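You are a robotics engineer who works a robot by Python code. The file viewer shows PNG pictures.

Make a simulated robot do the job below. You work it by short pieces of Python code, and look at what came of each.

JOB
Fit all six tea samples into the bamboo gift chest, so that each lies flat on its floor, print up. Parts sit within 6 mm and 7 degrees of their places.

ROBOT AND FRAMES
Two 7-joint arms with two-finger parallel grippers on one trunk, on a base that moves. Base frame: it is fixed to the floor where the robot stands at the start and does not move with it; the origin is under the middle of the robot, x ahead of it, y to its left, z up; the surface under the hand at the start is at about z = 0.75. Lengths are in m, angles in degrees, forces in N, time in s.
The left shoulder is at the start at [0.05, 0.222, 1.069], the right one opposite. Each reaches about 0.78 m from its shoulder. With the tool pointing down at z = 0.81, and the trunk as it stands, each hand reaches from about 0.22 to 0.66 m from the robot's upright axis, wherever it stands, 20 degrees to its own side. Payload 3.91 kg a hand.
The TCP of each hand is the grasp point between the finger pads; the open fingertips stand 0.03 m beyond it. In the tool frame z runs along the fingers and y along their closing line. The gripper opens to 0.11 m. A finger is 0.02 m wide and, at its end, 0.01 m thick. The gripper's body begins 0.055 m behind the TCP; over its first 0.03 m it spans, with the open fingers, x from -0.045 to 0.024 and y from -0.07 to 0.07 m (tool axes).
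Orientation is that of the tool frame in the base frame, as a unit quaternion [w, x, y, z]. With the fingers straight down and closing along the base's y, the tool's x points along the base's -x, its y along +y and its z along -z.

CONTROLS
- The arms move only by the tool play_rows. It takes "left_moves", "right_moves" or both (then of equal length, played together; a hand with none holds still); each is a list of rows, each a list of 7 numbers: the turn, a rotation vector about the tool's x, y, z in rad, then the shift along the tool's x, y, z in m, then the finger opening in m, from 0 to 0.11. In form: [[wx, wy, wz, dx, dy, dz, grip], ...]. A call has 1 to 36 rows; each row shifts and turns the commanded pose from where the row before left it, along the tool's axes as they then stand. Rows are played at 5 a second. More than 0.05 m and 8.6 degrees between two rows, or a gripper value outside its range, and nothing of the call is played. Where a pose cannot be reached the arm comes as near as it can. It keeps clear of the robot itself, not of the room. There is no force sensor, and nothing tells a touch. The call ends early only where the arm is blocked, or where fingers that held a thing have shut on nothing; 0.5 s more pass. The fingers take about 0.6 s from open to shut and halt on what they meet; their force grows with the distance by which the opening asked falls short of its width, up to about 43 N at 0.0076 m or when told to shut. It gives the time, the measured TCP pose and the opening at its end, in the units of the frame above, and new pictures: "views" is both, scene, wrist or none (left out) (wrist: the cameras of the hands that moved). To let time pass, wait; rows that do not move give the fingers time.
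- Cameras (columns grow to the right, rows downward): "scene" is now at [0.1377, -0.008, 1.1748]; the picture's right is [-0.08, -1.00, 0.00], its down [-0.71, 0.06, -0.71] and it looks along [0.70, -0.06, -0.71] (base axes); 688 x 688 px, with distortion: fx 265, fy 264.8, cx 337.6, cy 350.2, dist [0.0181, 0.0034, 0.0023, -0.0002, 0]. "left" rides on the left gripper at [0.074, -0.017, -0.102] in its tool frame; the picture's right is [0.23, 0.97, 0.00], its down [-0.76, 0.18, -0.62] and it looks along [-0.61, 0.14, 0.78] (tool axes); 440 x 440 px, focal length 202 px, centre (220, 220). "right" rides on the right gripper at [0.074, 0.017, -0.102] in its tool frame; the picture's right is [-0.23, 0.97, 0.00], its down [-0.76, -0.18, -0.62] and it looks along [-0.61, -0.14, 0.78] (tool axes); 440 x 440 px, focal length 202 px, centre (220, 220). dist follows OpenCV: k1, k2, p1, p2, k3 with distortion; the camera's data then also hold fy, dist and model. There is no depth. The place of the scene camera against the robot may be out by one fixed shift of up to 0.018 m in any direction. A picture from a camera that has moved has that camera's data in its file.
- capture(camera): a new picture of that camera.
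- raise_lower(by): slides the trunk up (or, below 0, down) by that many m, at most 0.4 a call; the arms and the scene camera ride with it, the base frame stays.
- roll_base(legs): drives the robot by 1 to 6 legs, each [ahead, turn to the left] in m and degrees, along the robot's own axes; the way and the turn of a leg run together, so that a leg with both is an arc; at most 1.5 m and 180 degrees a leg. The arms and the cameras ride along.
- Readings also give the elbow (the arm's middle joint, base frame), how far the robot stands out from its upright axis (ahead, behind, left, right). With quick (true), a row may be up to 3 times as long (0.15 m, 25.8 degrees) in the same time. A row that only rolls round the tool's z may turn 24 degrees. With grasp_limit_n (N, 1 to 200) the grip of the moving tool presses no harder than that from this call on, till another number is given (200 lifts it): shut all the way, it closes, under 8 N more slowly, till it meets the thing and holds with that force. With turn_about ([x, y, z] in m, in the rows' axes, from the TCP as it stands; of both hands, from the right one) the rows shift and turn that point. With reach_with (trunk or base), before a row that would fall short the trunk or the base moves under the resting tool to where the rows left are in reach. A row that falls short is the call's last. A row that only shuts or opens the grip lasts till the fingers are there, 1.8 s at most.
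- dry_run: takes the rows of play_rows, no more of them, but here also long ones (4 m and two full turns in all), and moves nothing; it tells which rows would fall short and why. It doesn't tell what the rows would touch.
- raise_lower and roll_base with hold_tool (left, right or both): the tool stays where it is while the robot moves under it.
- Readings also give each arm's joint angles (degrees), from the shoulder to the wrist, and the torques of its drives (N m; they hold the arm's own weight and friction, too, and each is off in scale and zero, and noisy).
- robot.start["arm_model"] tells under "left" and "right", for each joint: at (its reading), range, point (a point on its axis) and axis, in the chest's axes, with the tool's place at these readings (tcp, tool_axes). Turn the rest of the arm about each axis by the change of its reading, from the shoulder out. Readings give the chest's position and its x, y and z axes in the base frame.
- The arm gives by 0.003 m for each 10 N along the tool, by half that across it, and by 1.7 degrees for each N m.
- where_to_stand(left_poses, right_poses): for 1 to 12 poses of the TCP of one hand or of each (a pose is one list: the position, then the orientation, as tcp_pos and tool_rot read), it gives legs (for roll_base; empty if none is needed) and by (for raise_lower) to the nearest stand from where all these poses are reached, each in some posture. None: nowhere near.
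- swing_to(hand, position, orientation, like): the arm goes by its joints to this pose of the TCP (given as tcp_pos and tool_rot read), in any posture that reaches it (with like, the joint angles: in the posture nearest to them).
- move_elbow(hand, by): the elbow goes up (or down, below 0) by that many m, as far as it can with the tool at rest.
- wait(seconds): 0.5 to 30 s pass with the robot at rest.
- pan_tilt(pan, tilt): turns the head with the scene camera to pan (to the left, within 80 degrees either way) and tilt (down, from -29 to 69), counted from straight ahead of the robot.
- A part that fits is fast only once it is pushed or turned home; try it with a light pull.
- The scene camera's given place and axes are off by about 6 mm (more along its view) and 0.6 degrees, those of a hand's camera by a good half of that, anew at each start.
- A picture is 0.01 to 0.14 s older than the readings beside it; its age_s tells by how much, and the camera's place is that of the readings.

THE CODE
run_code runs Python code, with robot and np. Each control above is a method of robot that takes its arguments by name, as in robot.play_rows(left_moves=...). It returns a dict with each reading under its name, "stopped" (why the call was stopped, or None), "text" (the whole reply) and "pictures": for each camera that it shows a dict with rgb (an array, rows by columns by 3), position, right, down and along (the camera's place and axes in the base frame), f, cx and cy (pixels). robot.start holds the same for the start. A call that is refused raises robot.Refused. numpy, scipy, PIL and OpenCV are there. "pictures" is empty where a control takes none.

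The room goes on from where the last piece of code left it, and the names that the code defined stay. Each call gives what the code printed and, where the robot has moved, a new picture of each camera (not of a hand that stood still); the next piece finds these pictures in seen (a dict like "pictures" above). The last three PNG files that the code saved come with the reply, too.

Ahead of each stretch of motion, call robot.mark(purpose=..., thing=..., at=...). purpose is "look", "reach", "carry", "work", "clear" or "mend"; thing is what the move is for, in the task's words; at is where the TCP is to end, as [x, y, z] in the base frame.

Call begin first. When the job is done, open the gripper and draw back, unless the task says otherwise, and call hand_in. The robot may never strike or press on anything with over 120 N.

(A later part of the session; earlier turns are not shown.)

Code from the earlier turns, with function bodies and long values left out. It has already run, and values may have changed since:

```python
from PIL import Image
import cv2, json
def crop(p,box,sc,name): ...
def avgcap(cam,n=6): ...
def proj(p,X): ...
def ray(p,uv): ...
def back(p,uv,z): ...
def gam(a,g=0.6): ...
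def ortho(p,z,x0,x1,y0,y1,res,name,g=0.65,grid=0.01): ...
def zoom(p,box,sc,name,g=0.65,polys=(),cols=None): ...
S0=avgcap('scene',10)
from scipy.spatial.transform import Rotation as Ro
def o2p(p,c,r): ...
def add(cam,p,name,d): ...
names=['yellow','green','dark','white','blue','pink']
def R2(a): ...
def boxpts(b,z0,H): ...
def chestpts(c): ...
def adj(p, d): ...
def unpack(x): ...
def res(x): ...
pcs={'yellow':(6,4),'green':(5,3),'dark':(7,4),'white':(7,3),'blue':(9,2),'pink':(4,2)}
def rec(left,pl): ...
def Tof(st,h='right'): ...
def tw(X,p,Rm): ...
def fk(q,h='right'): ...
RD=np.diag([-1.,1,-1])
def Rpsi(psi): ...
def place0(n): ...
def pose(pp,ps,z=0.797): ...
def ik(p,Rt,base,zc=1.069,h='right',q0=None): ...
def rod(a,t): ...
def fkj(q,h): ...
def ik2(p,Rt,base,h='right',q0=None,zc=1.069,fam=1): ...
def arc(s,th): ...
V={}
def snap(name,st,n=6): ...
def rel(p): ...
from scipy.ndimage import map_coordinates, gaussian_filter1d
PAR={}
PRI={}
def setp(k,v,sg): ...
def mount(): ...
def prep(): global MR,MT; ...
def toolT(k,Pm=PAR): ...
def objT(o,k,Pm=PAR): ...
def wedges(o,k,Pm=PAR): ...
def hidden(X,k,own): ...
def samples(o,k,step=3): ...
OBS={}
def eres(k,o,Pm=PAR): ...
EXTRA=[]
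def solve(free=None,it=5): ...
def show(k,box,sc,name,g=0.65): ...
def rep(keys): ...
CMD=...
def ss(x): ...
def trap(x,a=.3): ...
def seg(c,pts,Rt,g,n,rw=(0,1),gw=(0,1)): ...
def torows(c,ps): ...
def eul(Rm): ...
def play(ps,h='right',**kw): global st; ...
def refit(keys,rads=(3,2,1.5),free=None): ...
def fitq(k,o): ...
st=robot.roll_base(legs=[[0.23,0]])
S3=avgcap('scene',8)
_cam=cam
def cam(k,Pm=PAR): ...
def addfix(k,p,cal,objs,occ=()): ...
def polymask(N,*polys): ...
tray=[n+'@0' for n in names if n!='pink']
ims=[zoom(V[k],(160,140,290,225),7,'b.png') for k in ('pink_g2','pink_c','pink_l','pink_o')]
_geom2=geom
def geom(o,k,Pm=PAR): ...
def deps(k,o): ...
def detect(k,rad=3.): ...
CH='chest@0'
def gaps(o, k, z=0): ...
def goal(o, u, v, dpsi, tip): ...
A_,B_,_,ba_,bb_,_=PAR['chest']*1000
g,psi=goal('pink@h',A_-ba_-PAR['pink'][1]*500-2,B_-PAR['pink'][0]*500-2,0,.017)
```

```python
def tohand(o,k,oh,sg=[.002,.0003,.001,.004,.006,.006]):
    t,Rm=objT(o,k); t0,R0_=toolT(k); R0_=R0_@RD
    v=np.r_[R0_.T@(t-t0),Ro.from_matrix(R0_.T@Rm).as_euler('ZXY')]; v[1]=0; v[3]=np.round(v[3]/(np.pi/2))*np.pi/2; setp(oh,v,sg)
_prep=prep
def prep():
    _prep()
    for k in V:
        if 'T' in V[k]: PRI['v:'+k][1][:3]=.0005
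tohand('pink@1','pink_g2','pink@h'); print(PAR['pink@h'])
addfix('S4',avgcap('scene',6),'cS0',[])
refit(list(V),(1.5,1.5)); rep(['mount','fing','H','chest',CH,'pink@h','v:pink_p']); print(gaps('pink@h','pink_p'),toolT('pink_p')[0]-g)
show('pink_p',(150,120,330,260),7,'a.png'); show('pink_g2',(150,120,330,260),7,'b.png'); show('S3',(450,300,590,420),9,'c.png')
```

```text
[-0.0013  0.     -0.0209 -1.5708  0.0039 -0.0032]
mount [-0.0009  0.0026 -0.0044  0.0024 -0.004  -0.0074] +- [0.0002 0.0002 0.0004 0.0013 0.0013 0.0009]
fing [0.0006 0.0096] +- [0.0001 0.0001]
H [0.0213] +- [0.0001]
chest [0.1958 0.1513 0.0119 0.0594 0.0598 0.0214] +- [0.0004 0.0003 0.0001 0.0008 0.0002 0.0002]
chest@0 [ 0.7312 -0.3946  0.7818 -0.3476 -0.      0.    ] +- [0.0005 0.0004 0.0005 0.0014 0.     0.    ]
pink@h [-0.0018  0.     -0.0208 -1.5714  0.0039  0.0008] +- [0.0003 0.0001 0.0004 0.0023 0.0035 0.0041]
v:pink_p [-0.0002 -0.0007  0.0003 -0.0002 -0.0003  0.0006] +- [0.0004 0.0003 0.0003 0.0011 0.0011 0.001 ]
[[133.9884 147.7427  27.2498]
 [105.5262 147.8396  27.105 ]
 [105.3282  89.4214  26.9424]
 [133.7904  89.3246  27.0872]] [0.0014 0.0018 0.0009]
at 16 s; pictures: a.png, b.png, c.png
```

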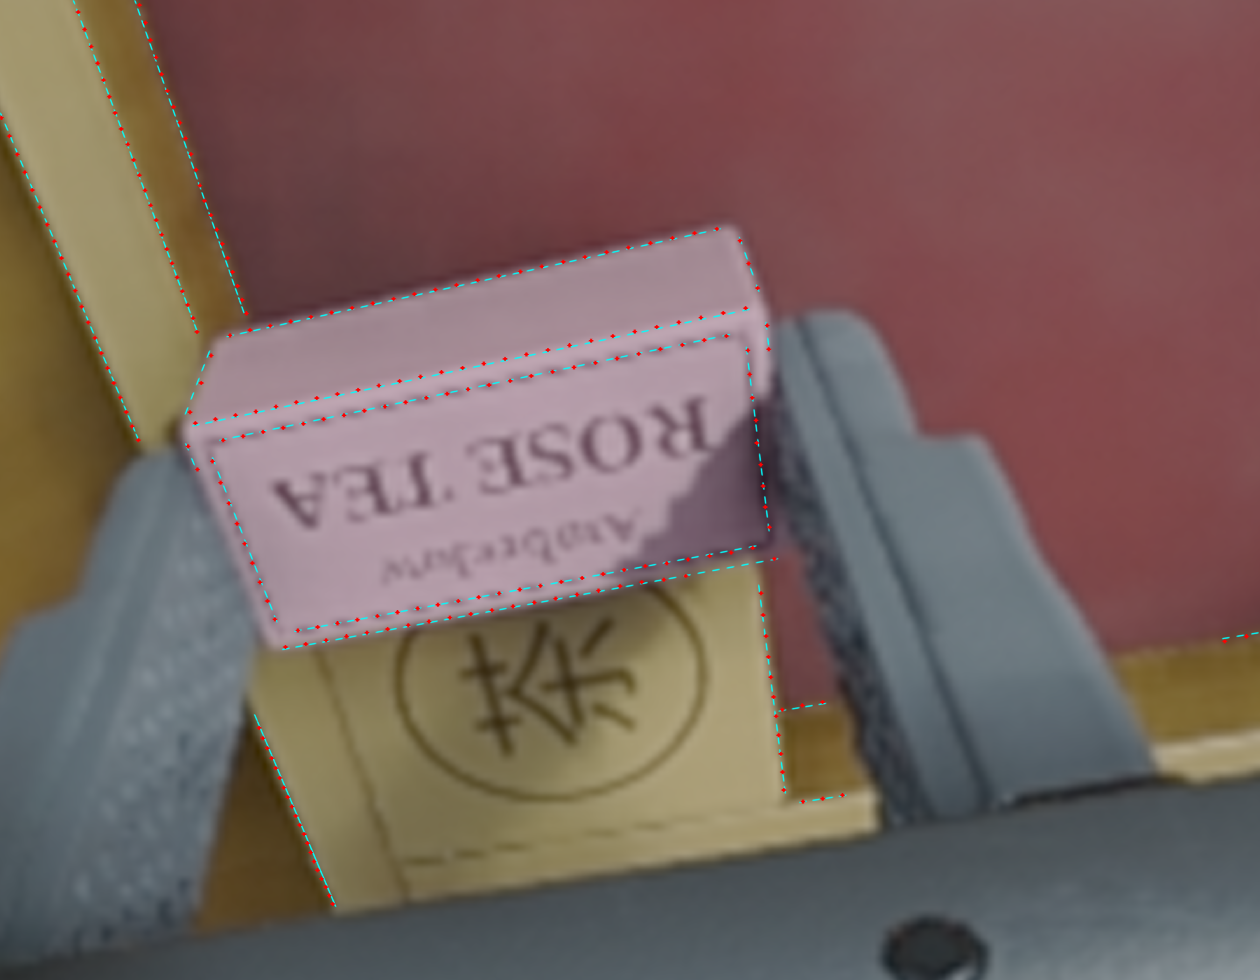

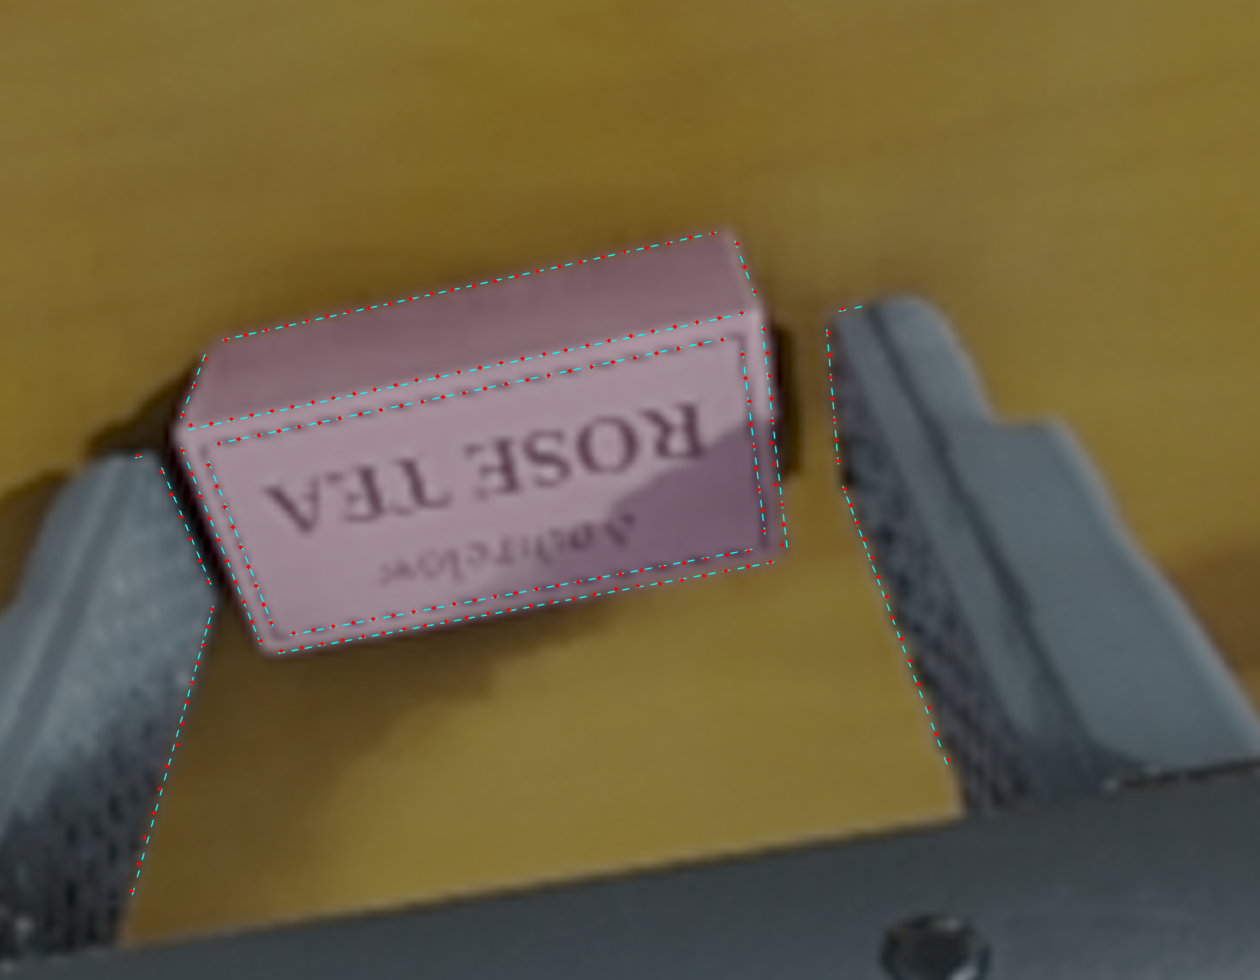

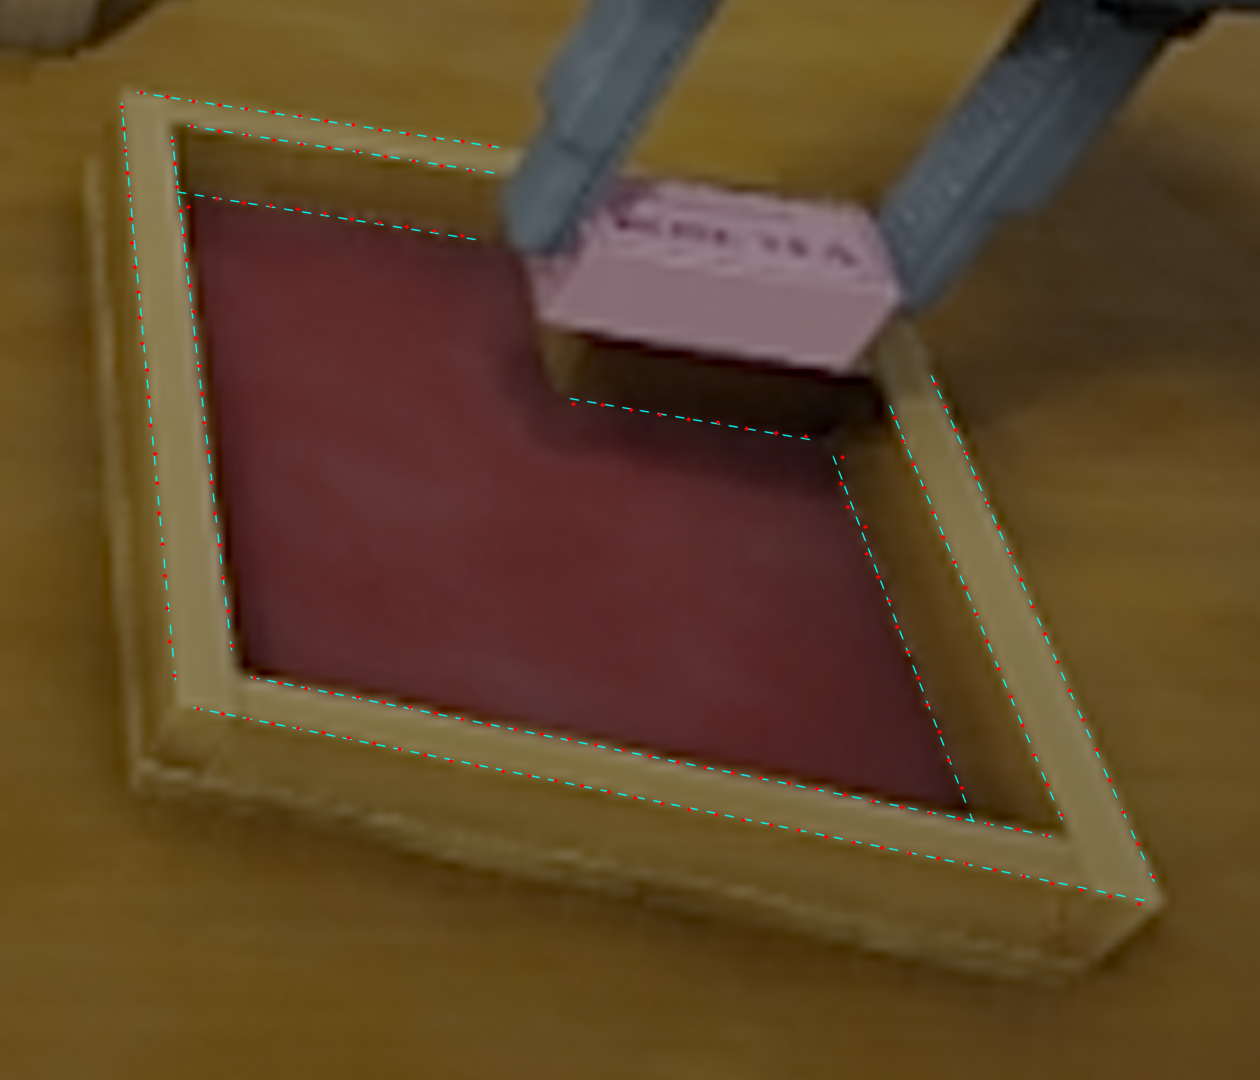

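```python
EXTRA.append((lambda:np.array([PAR['chest'][3]-PAR['chest'][4],PAR['chest'][0]-PAR['chest'][1]-3*PAR['grid'][0]])/.0002,{'chest','grid'}))
def dch(du,dv,dz): return objT(CH,None)[1]@np.array([du,-dv,dz])/1000
p0=CMD['right']['p'].copy()
play(seg(CMD['right'],[p0+dch(0,.5,-15),p0+dch(1.5,2.8,-16.7)],Rpsi(psi-.15),0,4))
snap('pink_i',st)['objs']=['pink@h',CH]; refit(['pink_i'],(2,1.5)); print(gaps('pink@h','pink_i'),toolT('pink_i')[0]-CMD['right']['p']); rep(['chest',CH,'v:pink_i'])
show('pink_i',(100,0,440,260),4.5,'a.png')
```

```text
stopped None t 17.4 cmd [ 0.7378 -0.4478  0.8122] [-20.0287   0.       0.    ] 
 meas [0.7399, -0.4461, 0.8129] [-19.6973  -0.2259  -0.0392] grip 0.0577 q [80.1, 57.6, -87.2, 64.8, -92.7, 82.8, -152.9] tq [12.62, 2.72, 5.48, 0.89, 0.06, 0.06, 0.2] chest [0.2298, -0.0001, 1.0688]
[[136.0617 150.0428  10.2695]
 [107.5967 150.1328  10.1316]
 [107.4131  91.7281   9.9196]
 [135.8781  91.6381  10.0575]] [0.0021 0.0019 0.0006]
chest [0.1962 0.1513 0.0119 0.0599 0.0599 0.0215] +- [0.0004 0.0003 0.0001 0.0003 0.0002 0.0002]
chest@0 [ 0.7315 -0.3948  0.7819 -0.3479 -0.      0.    ] +- [0.0004 0.0003 0.0005 0.0013 0.     0.    ]
v:pink_i [-0.0001  0.0004 -0.0002  0.0002 -0.0005  0.0002] +- [0.0004 0.0003 0.0003 0.0011 0.0011 0.0009]
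at 17 s; pictures: scene, right, a.png
```

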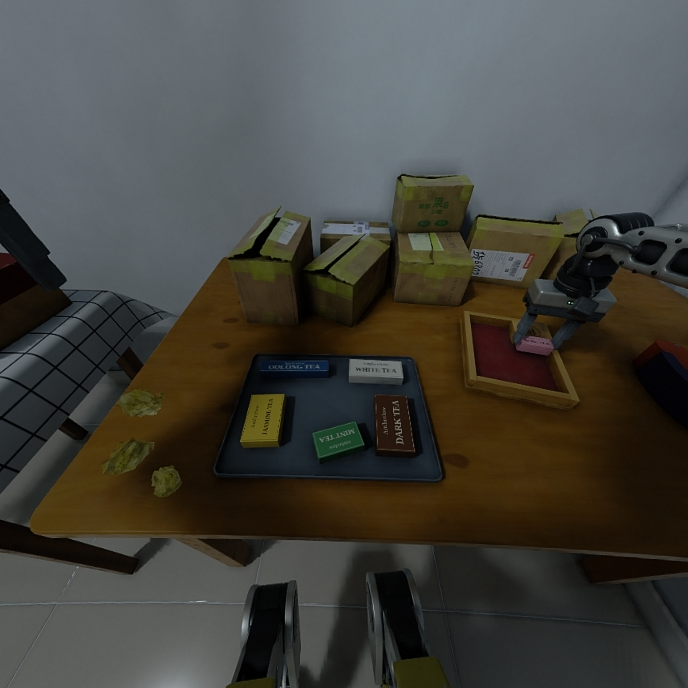

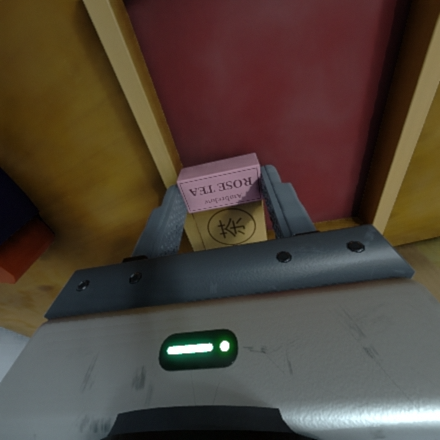

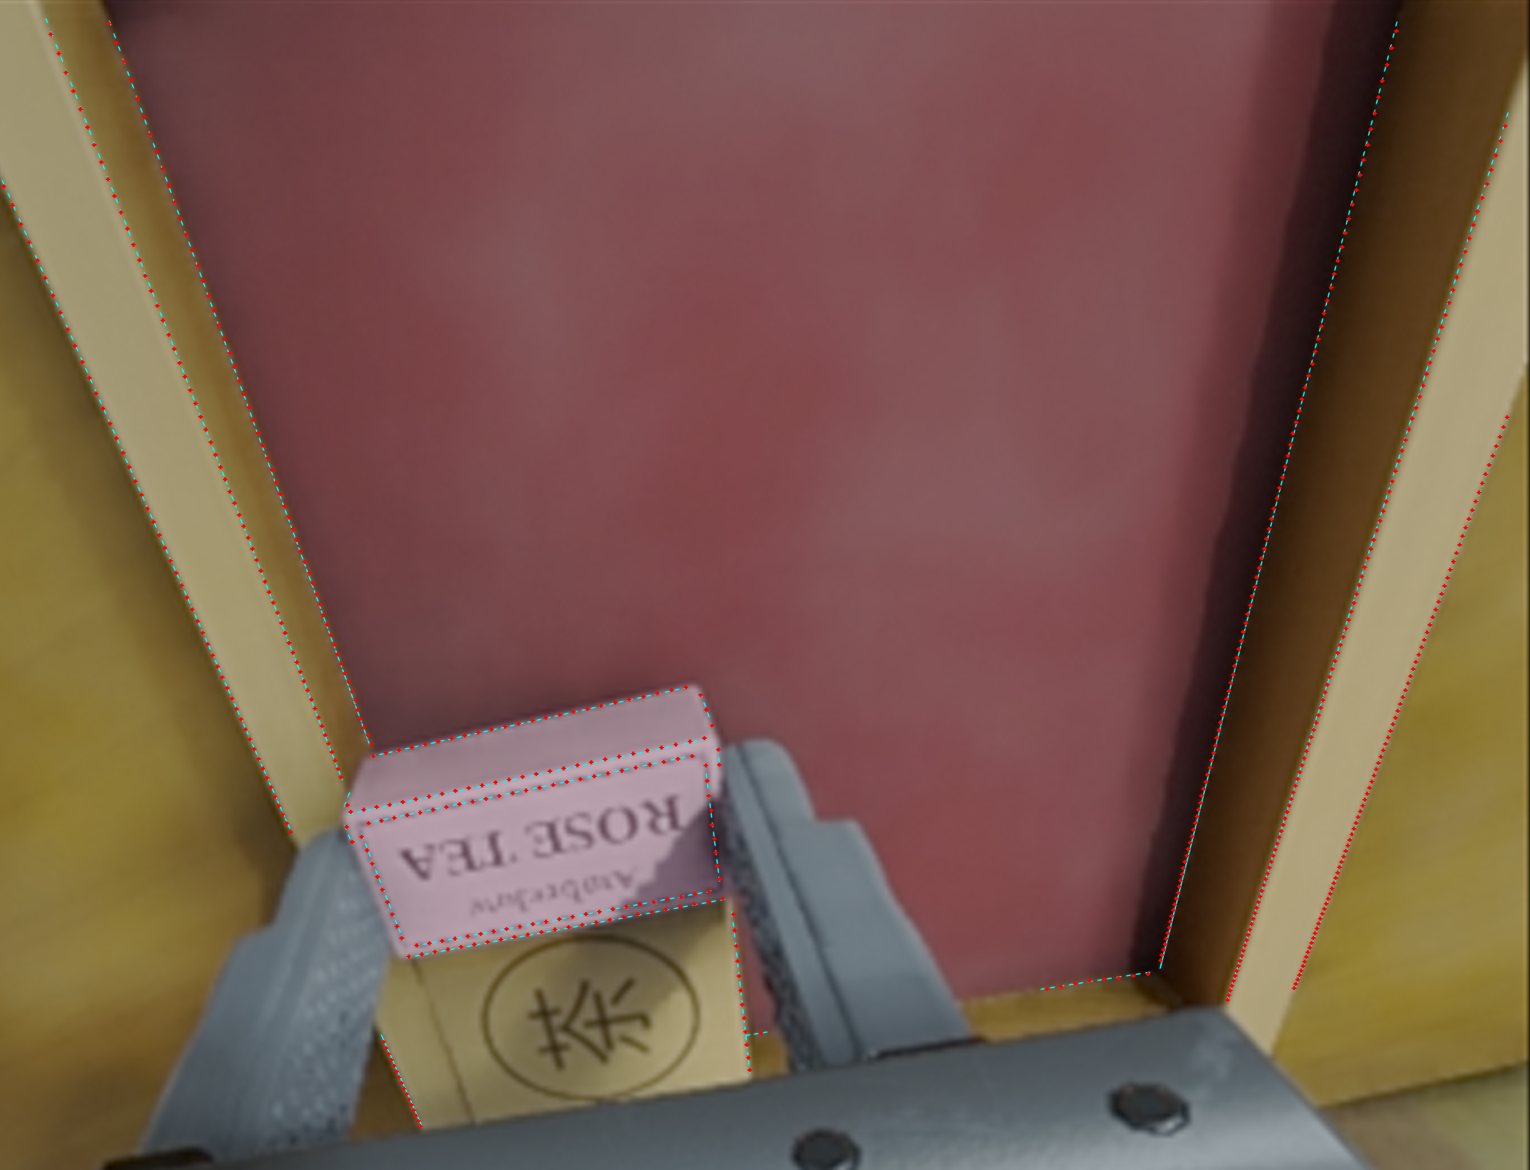

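```python
CMD['right']['p']=CMD['right']['p']+[.0015,.0017,.0005]
def release(o,k0,k,g):
    n=o.split('@')[0]
    play(seg(CMD['right'],[CMD['right']['p']],None,g,1))
    t,Rm=objT(o,k0); on=n+'@in'
    setp(on,[t[0],t[1],PAR[CH][2]-PAR['chest'][5]+PAR['H'][0],Ro.from_matrix(Rm).as_euler('ZXY')[0],0,0],[.003,.003,.003,.03,1e-5,1e-5])
    EXTRA.append((lambda on=on,CH=CH:np.array([PAR[on][2]-(PAR[CH][2]-PAR['chest'][5]+PAR['H'][0])])/.00015,{on,CH,'chest','H'}))
    IN.append(on); snap(k,st)['objs']=[CH]+list(IN); refit([k],(2,1.5,1.5)); print(on,fitq(k,on)); print(gaps(on,k))
IN=[]
robot.mark(purpose='clear',thing='rose tea sample',at=[float(v) for v in CMD['right']['p']])
release('pink@h','pink_i','pink_r',0.064); rep(['chest',CH,'H'])
show('pink_r',(150,120,330,260),7,'a.png'); zoom(V['pink_r'],(150,120,330,260),7,'b.png')
```

```text
stopped None t 17.9 cmd [ 0.7393 -0.4461  0.8127] [-20.0287   0.       0.    ] 
 meas [0.7399, -0.4462, 0.8129] [-19.6973  -0.2259  -0.0392] grip 0.0637 q [80.1, 57.7, -87.1, 64.8, -92.7, 82.8, -152.9] tq [12.79, 2.31, 5.55, 0.49, 0.08, 0.12, 0.17] chest [0.2298, -0.0001, 1.0688]
pink@in 0.9838709677419355
[[136.6003 150.2769  -0.1032]
 [108.0831 150.3482  -0.1032]
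 [107.9368  91.8298  -0.1032]
 [136.4539  91.7584  -0.1032]]
chest [0.1961 0.1512 0.0119 0.0599 0.0599 0.0215] +- [0.0003 0.0003 0.0001 0.0002 0.0002 0.0001]
chest@0 [ 0.7313 -0.3948  0.7821 -0.3481 -0.      0.    ] +- [0.0004 0.0003 0.0005 0.0012 0.     0.    ]
H [0.0214] +- [0.0001]
at 18 s; pictures: scene, right, a.png, b.png
```

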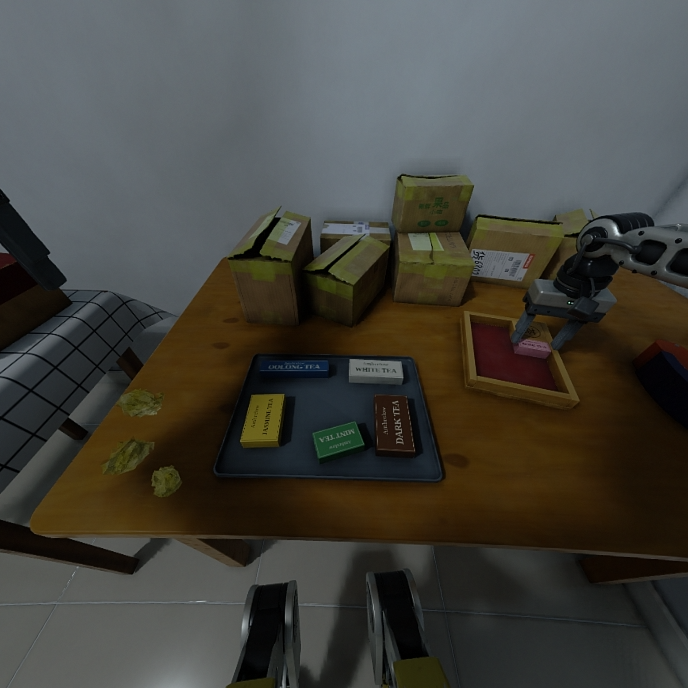

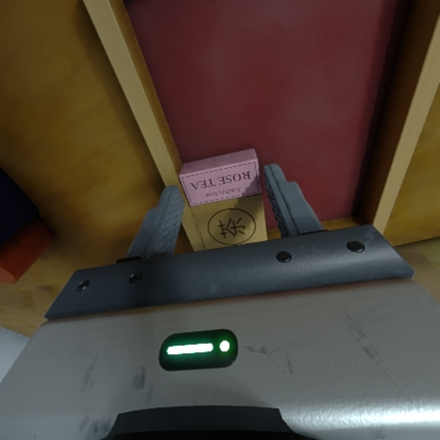

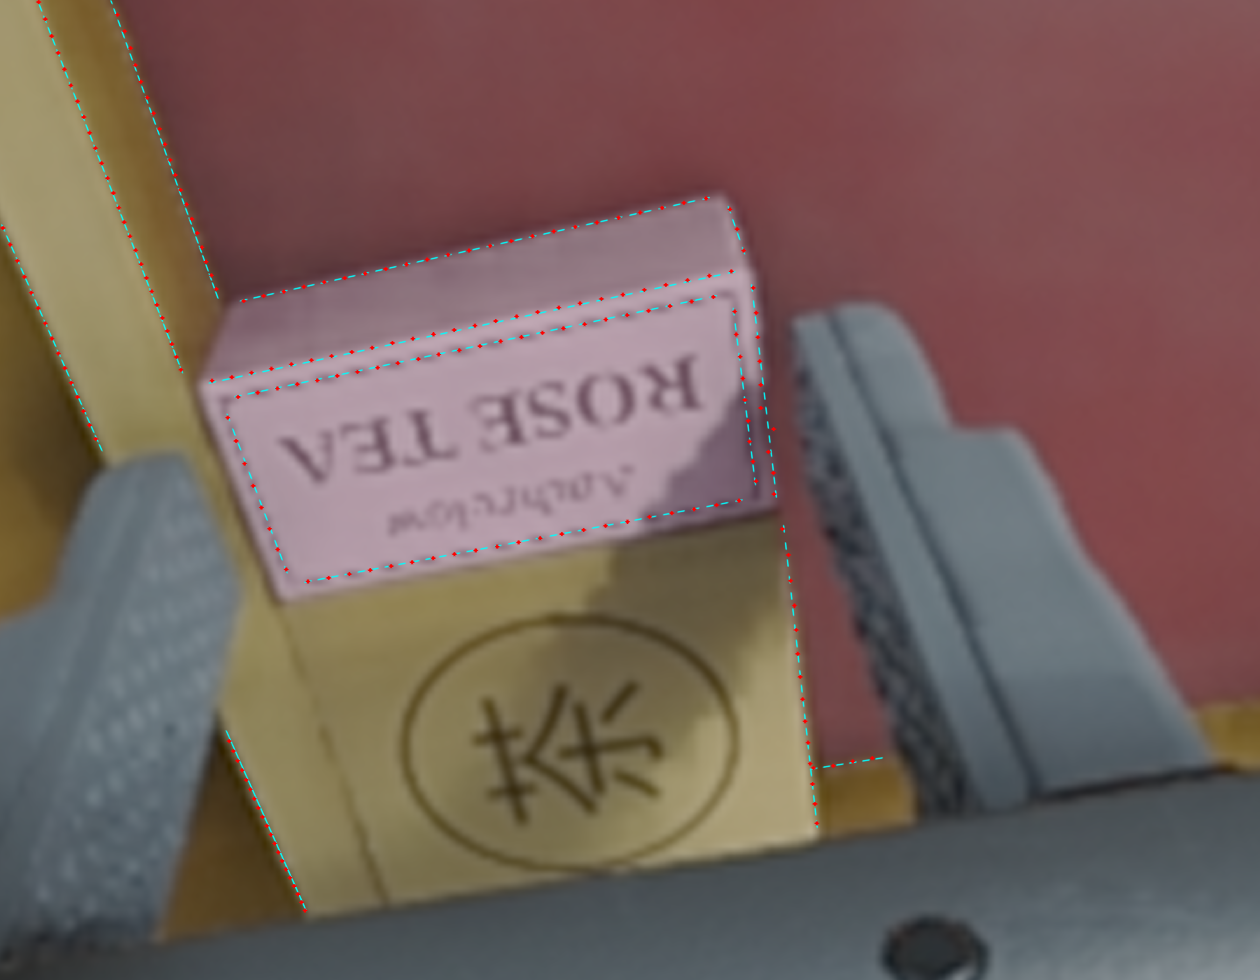

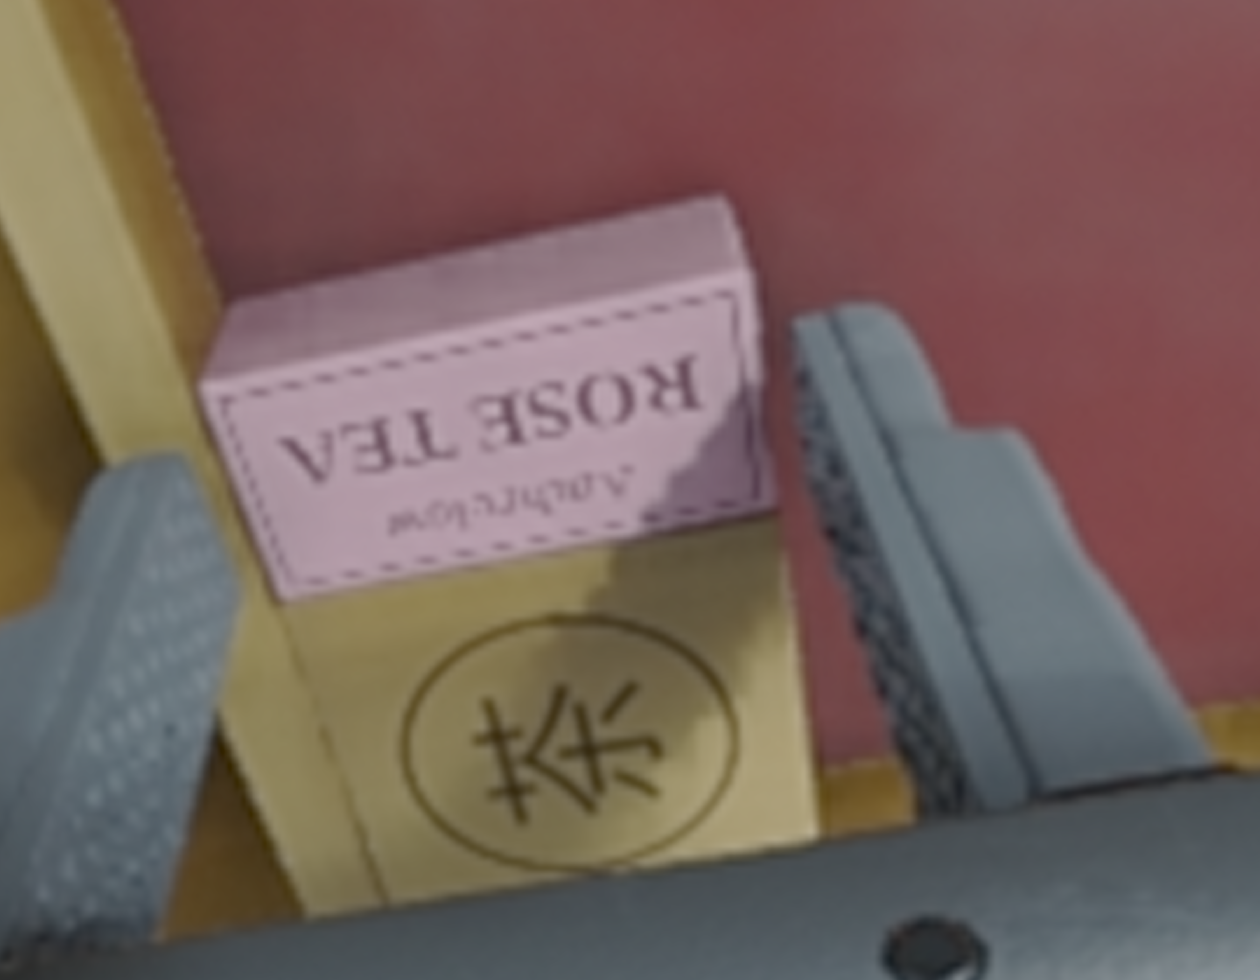

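```python
def hidden(X,k,own):
    c=cam(k)['position']; h=np.zeros(len(X),bool); ins=lambda o:'@in' in o or 'chest' in o
    for o in set(V[k]['objs']+V[k].get('occ',[])+(['fing'] if 'T' in V[k] else [])):
        t,Rm=objT(o,k); a=(c-t)@Rm; d=(X-t)@Rm-a; m=-0.0002 if o==own else (np.array([.0008,.0008,-.0005]) if ins(o) and ins(own) else 0.0012)
        for lo,hi in geom(o,k)[1]:
            with np.errstate(all='ignore'):
                t1=(np.array(lo)-m-a)/d; t2=(np.array(hi)+m-a)/d
            tn=np.minimum(t1,t2).max(1); tf=np.maximum(t1,t2).min(1)
            h|=(tn<tf)&(tf>0)&(tn<1)
    return h
def transfer(pt,psi,g,zc=0.86,nmin=9):
    c=CMD['right']
    for n in range(nmin,30):
        ps=seg(c,[[*c['p'][:2],zc],[*(c['p'][:2]*.8+.2*np.array(pt[:2])),zc],[*(c['p'][:2]*.2+.8*np.array(pt[:2])),zc],[*pt[:2],zc],pt],Rpsi(psi),g,n,rw=(.16,.97),gw=(.2,.7))
        try: rows=torows(c,ps); break
        except AssertionError: pass
    d=robot.dry_run(right_moves=rows)['text']; print(n,d); assert 'every row' in d
    return ps
def approach(n,dpsi,g,thing):
    x,y,z,t=PAR[n+'@0'][:4]; ps=transfer([x,y,z+.047],np.degrees(t)+dpsi,g)
    robot.mark(purpose='reach',thing=thing,at=[float(x),float(y),float(z+.023)]); play(ps)
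    k=n+'_h'; snap(k,st)['objs']=['fing']+list(tray); refit([k],(3,2,1.5)); rep(['mount',n,n+'@0','in_'+n,'v:'+k]); print([round(fitq(k,o),2) for o in tray],toolT(k)[0]-CMD['right']['p'],eul(toolT(k)[1]))
    show(k,(0,0,440,300),3.6,'a.png')
for n in names:
    if n!='pink': setp('in_'+n,PAR['in_pink'].copy(),[.0006])
print(PAR['in_pink'])
approach('white',0,0.060,'white tea sample')
```

```text
[0.0021]
14 every row is in reach
stopped None t 21.3 cmd [ 0.7022 -0.1059  0.8228] [-97.623   0.      0.   ] 
 meas [0.7021, -0.1063, 0.821] [-97.38     0.0965  -0.2374] grip 0.0605 q [80.5, 29.4, -87.9, 90.8, -98.4, 87.8, -21.0] tq [14.26, 1.43, 6.23, 1.55, 0.11, 0.12, 0.14] chest [0.2298, -0.0001, 1.0693]
mount [-0.0006  0.0022 -0.0044  0.0003 -0.0043 -0.0066] +- [0.0002 0.0002 0.0004 0.001  0.001  0.0008]
white [0.1037 0.0435] +- [0.0002 0.0002]
white@0 [ 0.7024 -0.106   0.776  -1.7053  0.     -0.    ] +- [0.0004 0.0003 0.0005 0.0024 0.     0.    ]
in_white [0.002] +- [0.0001]
v:white_h [-0.      0.0001 -0.0003 -0.0001  0.0005 -0.0004] +- [0.0004 0.0003 0.0004 0.0011 0.0011 0.001 ]
[np.float64(0.0), np.float64(0.84), np.float64(0.99), np.float64(0.98), np.float64(0.7)] [-0.0017 -0.0002 -0.0018] [-97.3973   0.0461  -0.2624]
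at 21 s; pictures: scene, right, a.png
```

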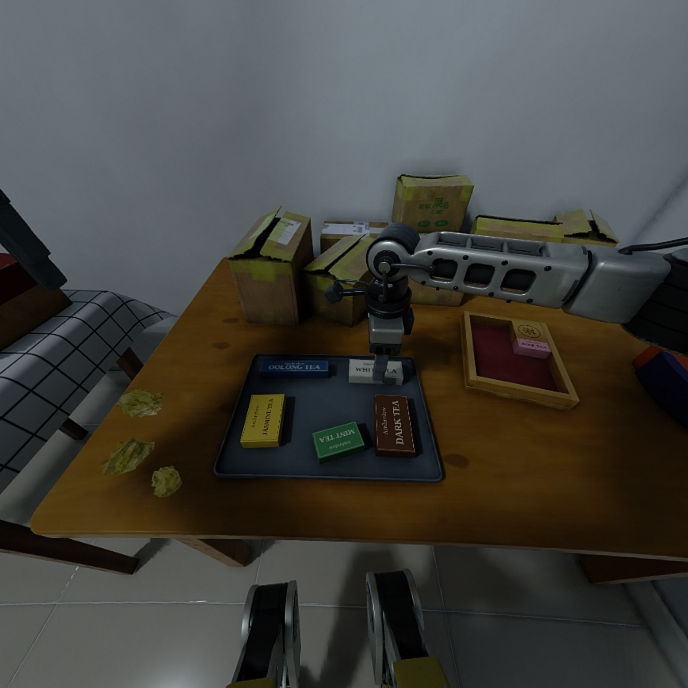

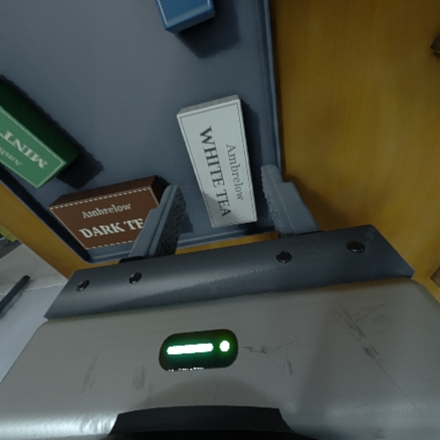

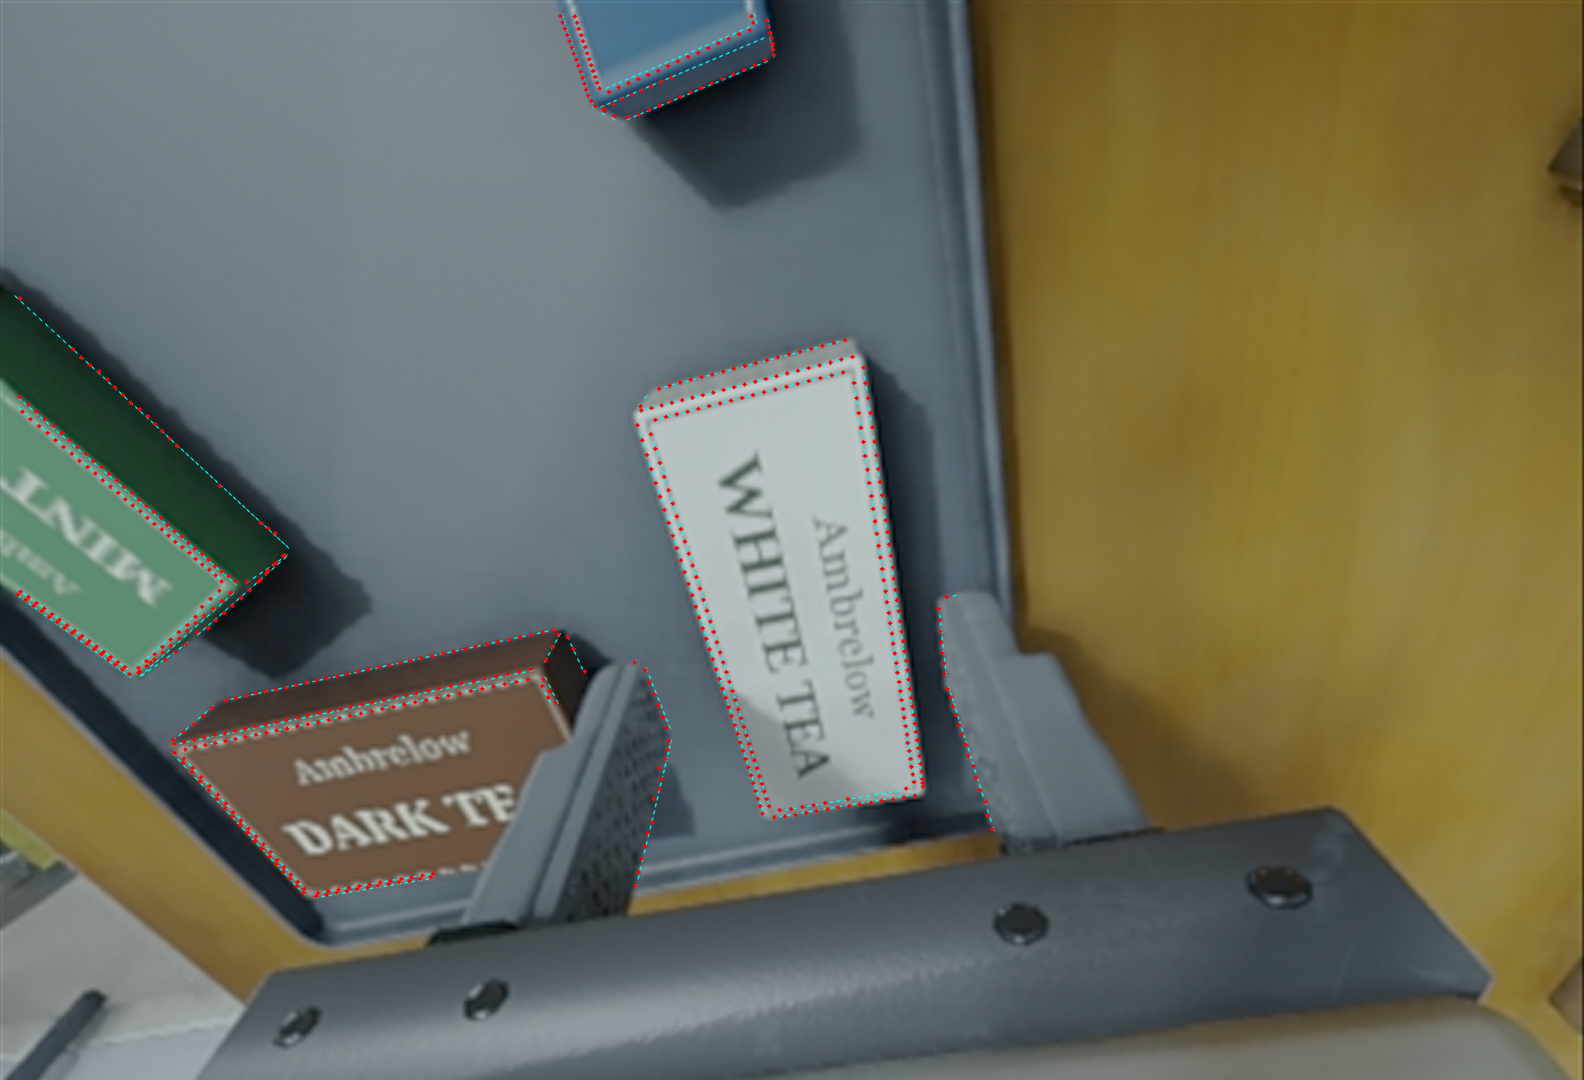

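```python
# tray rim height from two views
for z in(.760,.765,.770):
    a=back(cam('white_h'),np.array([[960,100],[992,550]])/3.6,z); b=back(cam('S3'),[[340,355.2],[400,357]],z); print(z,a[:,:2].ravel(),b[:,:2].ravel())
def sync(k,w=0.7):
    t,Rm=toolT(k); c=CMD['right']; c['p']=c['p']+w*(t-c['p']); c['R']=Ro.from_rotvec(.4*Ro.from_matrix(Rm@c['R'].T).as_rotvec()).as_matrix()@c['R']
def grasp(n,dpsi,g,depth=.0078):
    sync(n+'_h'); x,y,z,t=PAR[n+'@0'][:4]
    play(seg(CMD['right'],[[x,y,z+.03-depth]],Rpsi(np.degrees(t)+dpsi),g,3))
    k=n+'_g'; snap(k,st,4)['objs']=['fing',n+'@0']; V[k]['occ']=list(tray); refit([k],(2,1.5)); f=fitq(k,n+'@0'); print(f)
    assert f>.6 and st['right_tcp_pos'][2]<z+.0255
    tohand(n+'@0',k,n+'@h'); print(PAR[n+'@h'])
    play(seg(CMD['right'],[CMD['right']['p']],None,0.0,1),grasp_limit_n=20)
    tray.remove(n+'@0'); k=n+'_c'; snap(k,st,4)['objs']=[n+'@h']; refit([k],(1.5,1.5)); rep([n,n+'@h']); print(fitq(k,n+'@h')); show(k,(110,60,350,260),5,'a.png')
grasp('white',0,0.055)
```

```text
0.76 [ 0.7575 -0.0305  0.7483 -0.1084] [ 0.7562 -0.0412  0.7413 -0.1679]
0.765 [ 0.7566 -0.0306  0.7477 -0.1062] [ 0.7514 -0.0408  0.7367 -0.166 ]
0.77 [ 0.7556 -0.0307  0.747  -0.1039] [ 0.7466 -0.0404  0.7321 -0.164 ]
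stopped None t 22.4 cmd [ 0.7024 -0.106   0.7982] [-97.7057   0.       0.    ] 
 meas [0.7026, -0.1074, 0.7959] [-97.3801   0.0209  -0.3235] grip 0.0545 q [78.2, 28.7, -89.1, 89.1, -100.4, 85.4, -21.7] tq [13.79, 1.36, 6.09, 1.59, -0.02, -0.03, 0.23] chest [0.2298, -0.0001, 1.0693]
0.969811320754717
[ 0.      0.     -0.0209 -0.     -0.0008  0.0046]
stopped None t 23.6 cmd [ 0.7024 -0.106   0.7982] [-97.7057   0.       0.    ] 
 meas [0.7025, -0.1074, 0.7958] [-97.3801   0.0209  -0.3235] grip 0.0428 q [78.2, 28.8, -89.1, 89.1, -100.4, 85.4, -21.7] tq [14.27, 0.86, 6.06, 1.38, 0.05, 0.07, 0.18] chest [0.2298, -0.0001, 1.0693]
white [0.1036 0.0435] +- [0.0002 0.0001]
white@h [-0.0001  0.     -0.0208 -0.0034  0.0005  0.0041] +- [0.0002 0.0001 0.0004 0.0018 0.0055 0.0033]
0.9705882352941176
at 24 s; pictures: scene, right, a.png
```

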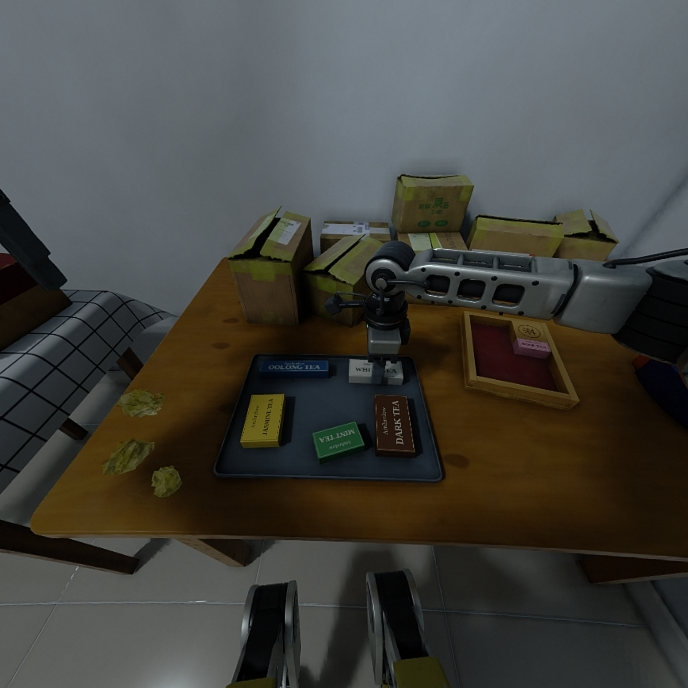

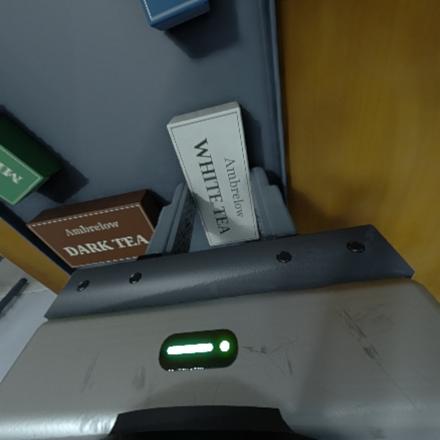

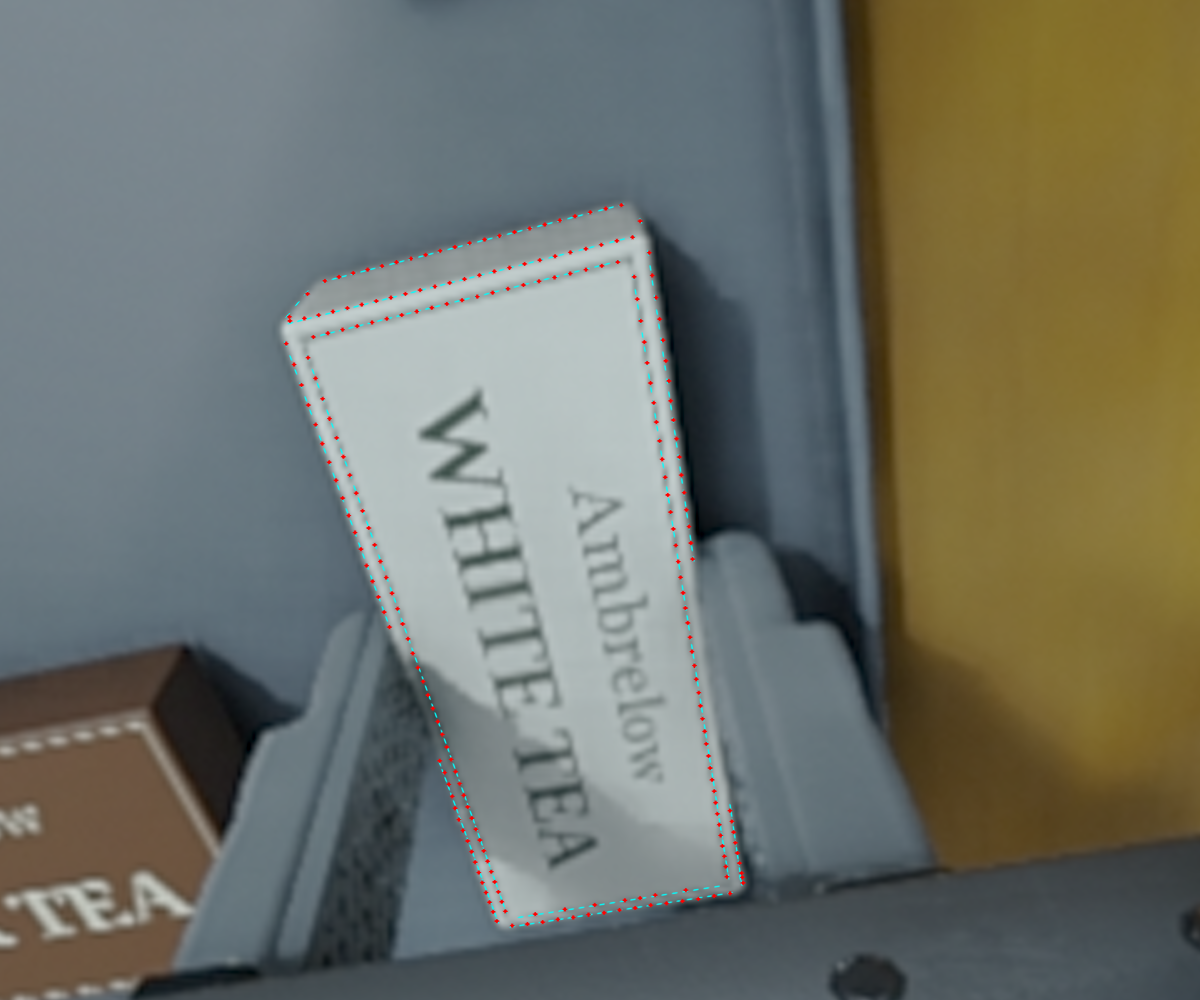

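```python
def look(n,k,rads=(2.5,1.5,1.5)):
    snap(k,st)['objs']=[n+'@h',CH]+list(IN); refit([k],rads); rep(['chest',CH,n+'@h','v:'+k])
    print('fit',[round(float(fitq(k,o)),2) for o in V[k]['objs']]); G_=gaps(n+'@h',k,-PAR['H'][0]); print(G_,'centre',G_.mean(0),'est-cmd',toolT(k)[0]-CMD['right']['p'])
    for o in IN: G2=gaps(o,k); print(o,np.sort(G2[:,0]).round(1),np.sort(G2[:,1]).round(1))
    show(k,(40,0,440,280),4,'a.png'); return G_
def carry(n,u,v,dpsi,thing):
    g,psi=goal(n+'@h',u,v,dpsi,.018); ps=transfer(g,psi,0.0,zc=.865,nmin=11)
    robot.mark(purpose='carry',thing=thing,at=[float(g[0]),float(g[1]),0.813]); play(ps); return look(n,n+'_p')
sync('white_g',.5)
G_=carry('white',54,127,0,'white tea sample')
```

```text
14 every row is in reach
stopped None t 26.9 cmd [ 0.6727 -0.4282  0.8299] [-19.7977   0.       0.    ] 
 meas [0.6734, -0.4274, 0.8298] [-19.6971  -0.1325   0.0933] grip 0.0426 q [80.7, 71.2, -87.2, 89.0, -93.0, 84.0, -142.3] tq [10.17, 2.77, 6.47, 1.04, 0.13, 0.08, 0.2] chest [0.2297, -0.0002, 1.0688]
chest [0.1959 0.151  0.0118 0.0598 0.0598 0.0215] +- [0.0003 0.0002 0.     0.0002 0.0001 0.0001]
chest@0 [ 0.7318 -0.3948  0.7818 -0.349  -0.      0.    ] +- [0.0003 0.0002 0.0004 0.0011 0.     0.    ]
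white@h [-0.0002  0.0001 -0.0206 -0.0047  0.002   0.0063] +- [0.0002 0.0001 0.0004 0.0014 0.0051 0.0027]
v:white_p [-0.0008 -0.0003  0.0001 -0.0001  0.0005  0.0008] +- [0.0003 0.0002 0.0003 0.0012 0.0011 0.0009]
fit [0.97, 0.97, 0.0]
[[104.7502 104.6945   5.8567]
 [104.8082 148.115    5.8598]
 [  1.2703 148.2533   6.6276]
 [  1.2123 104.8328   6.6245]] centre [ 53.0102 126.4739   6.2421] est-cmd [-0.0003  0.0008  0.0002]
pink@in [107.8 107.9 136.2 136.4] [ 91.6  91.7 150.  150.1]
at 27 s; pictures: scene, right, a.png
```

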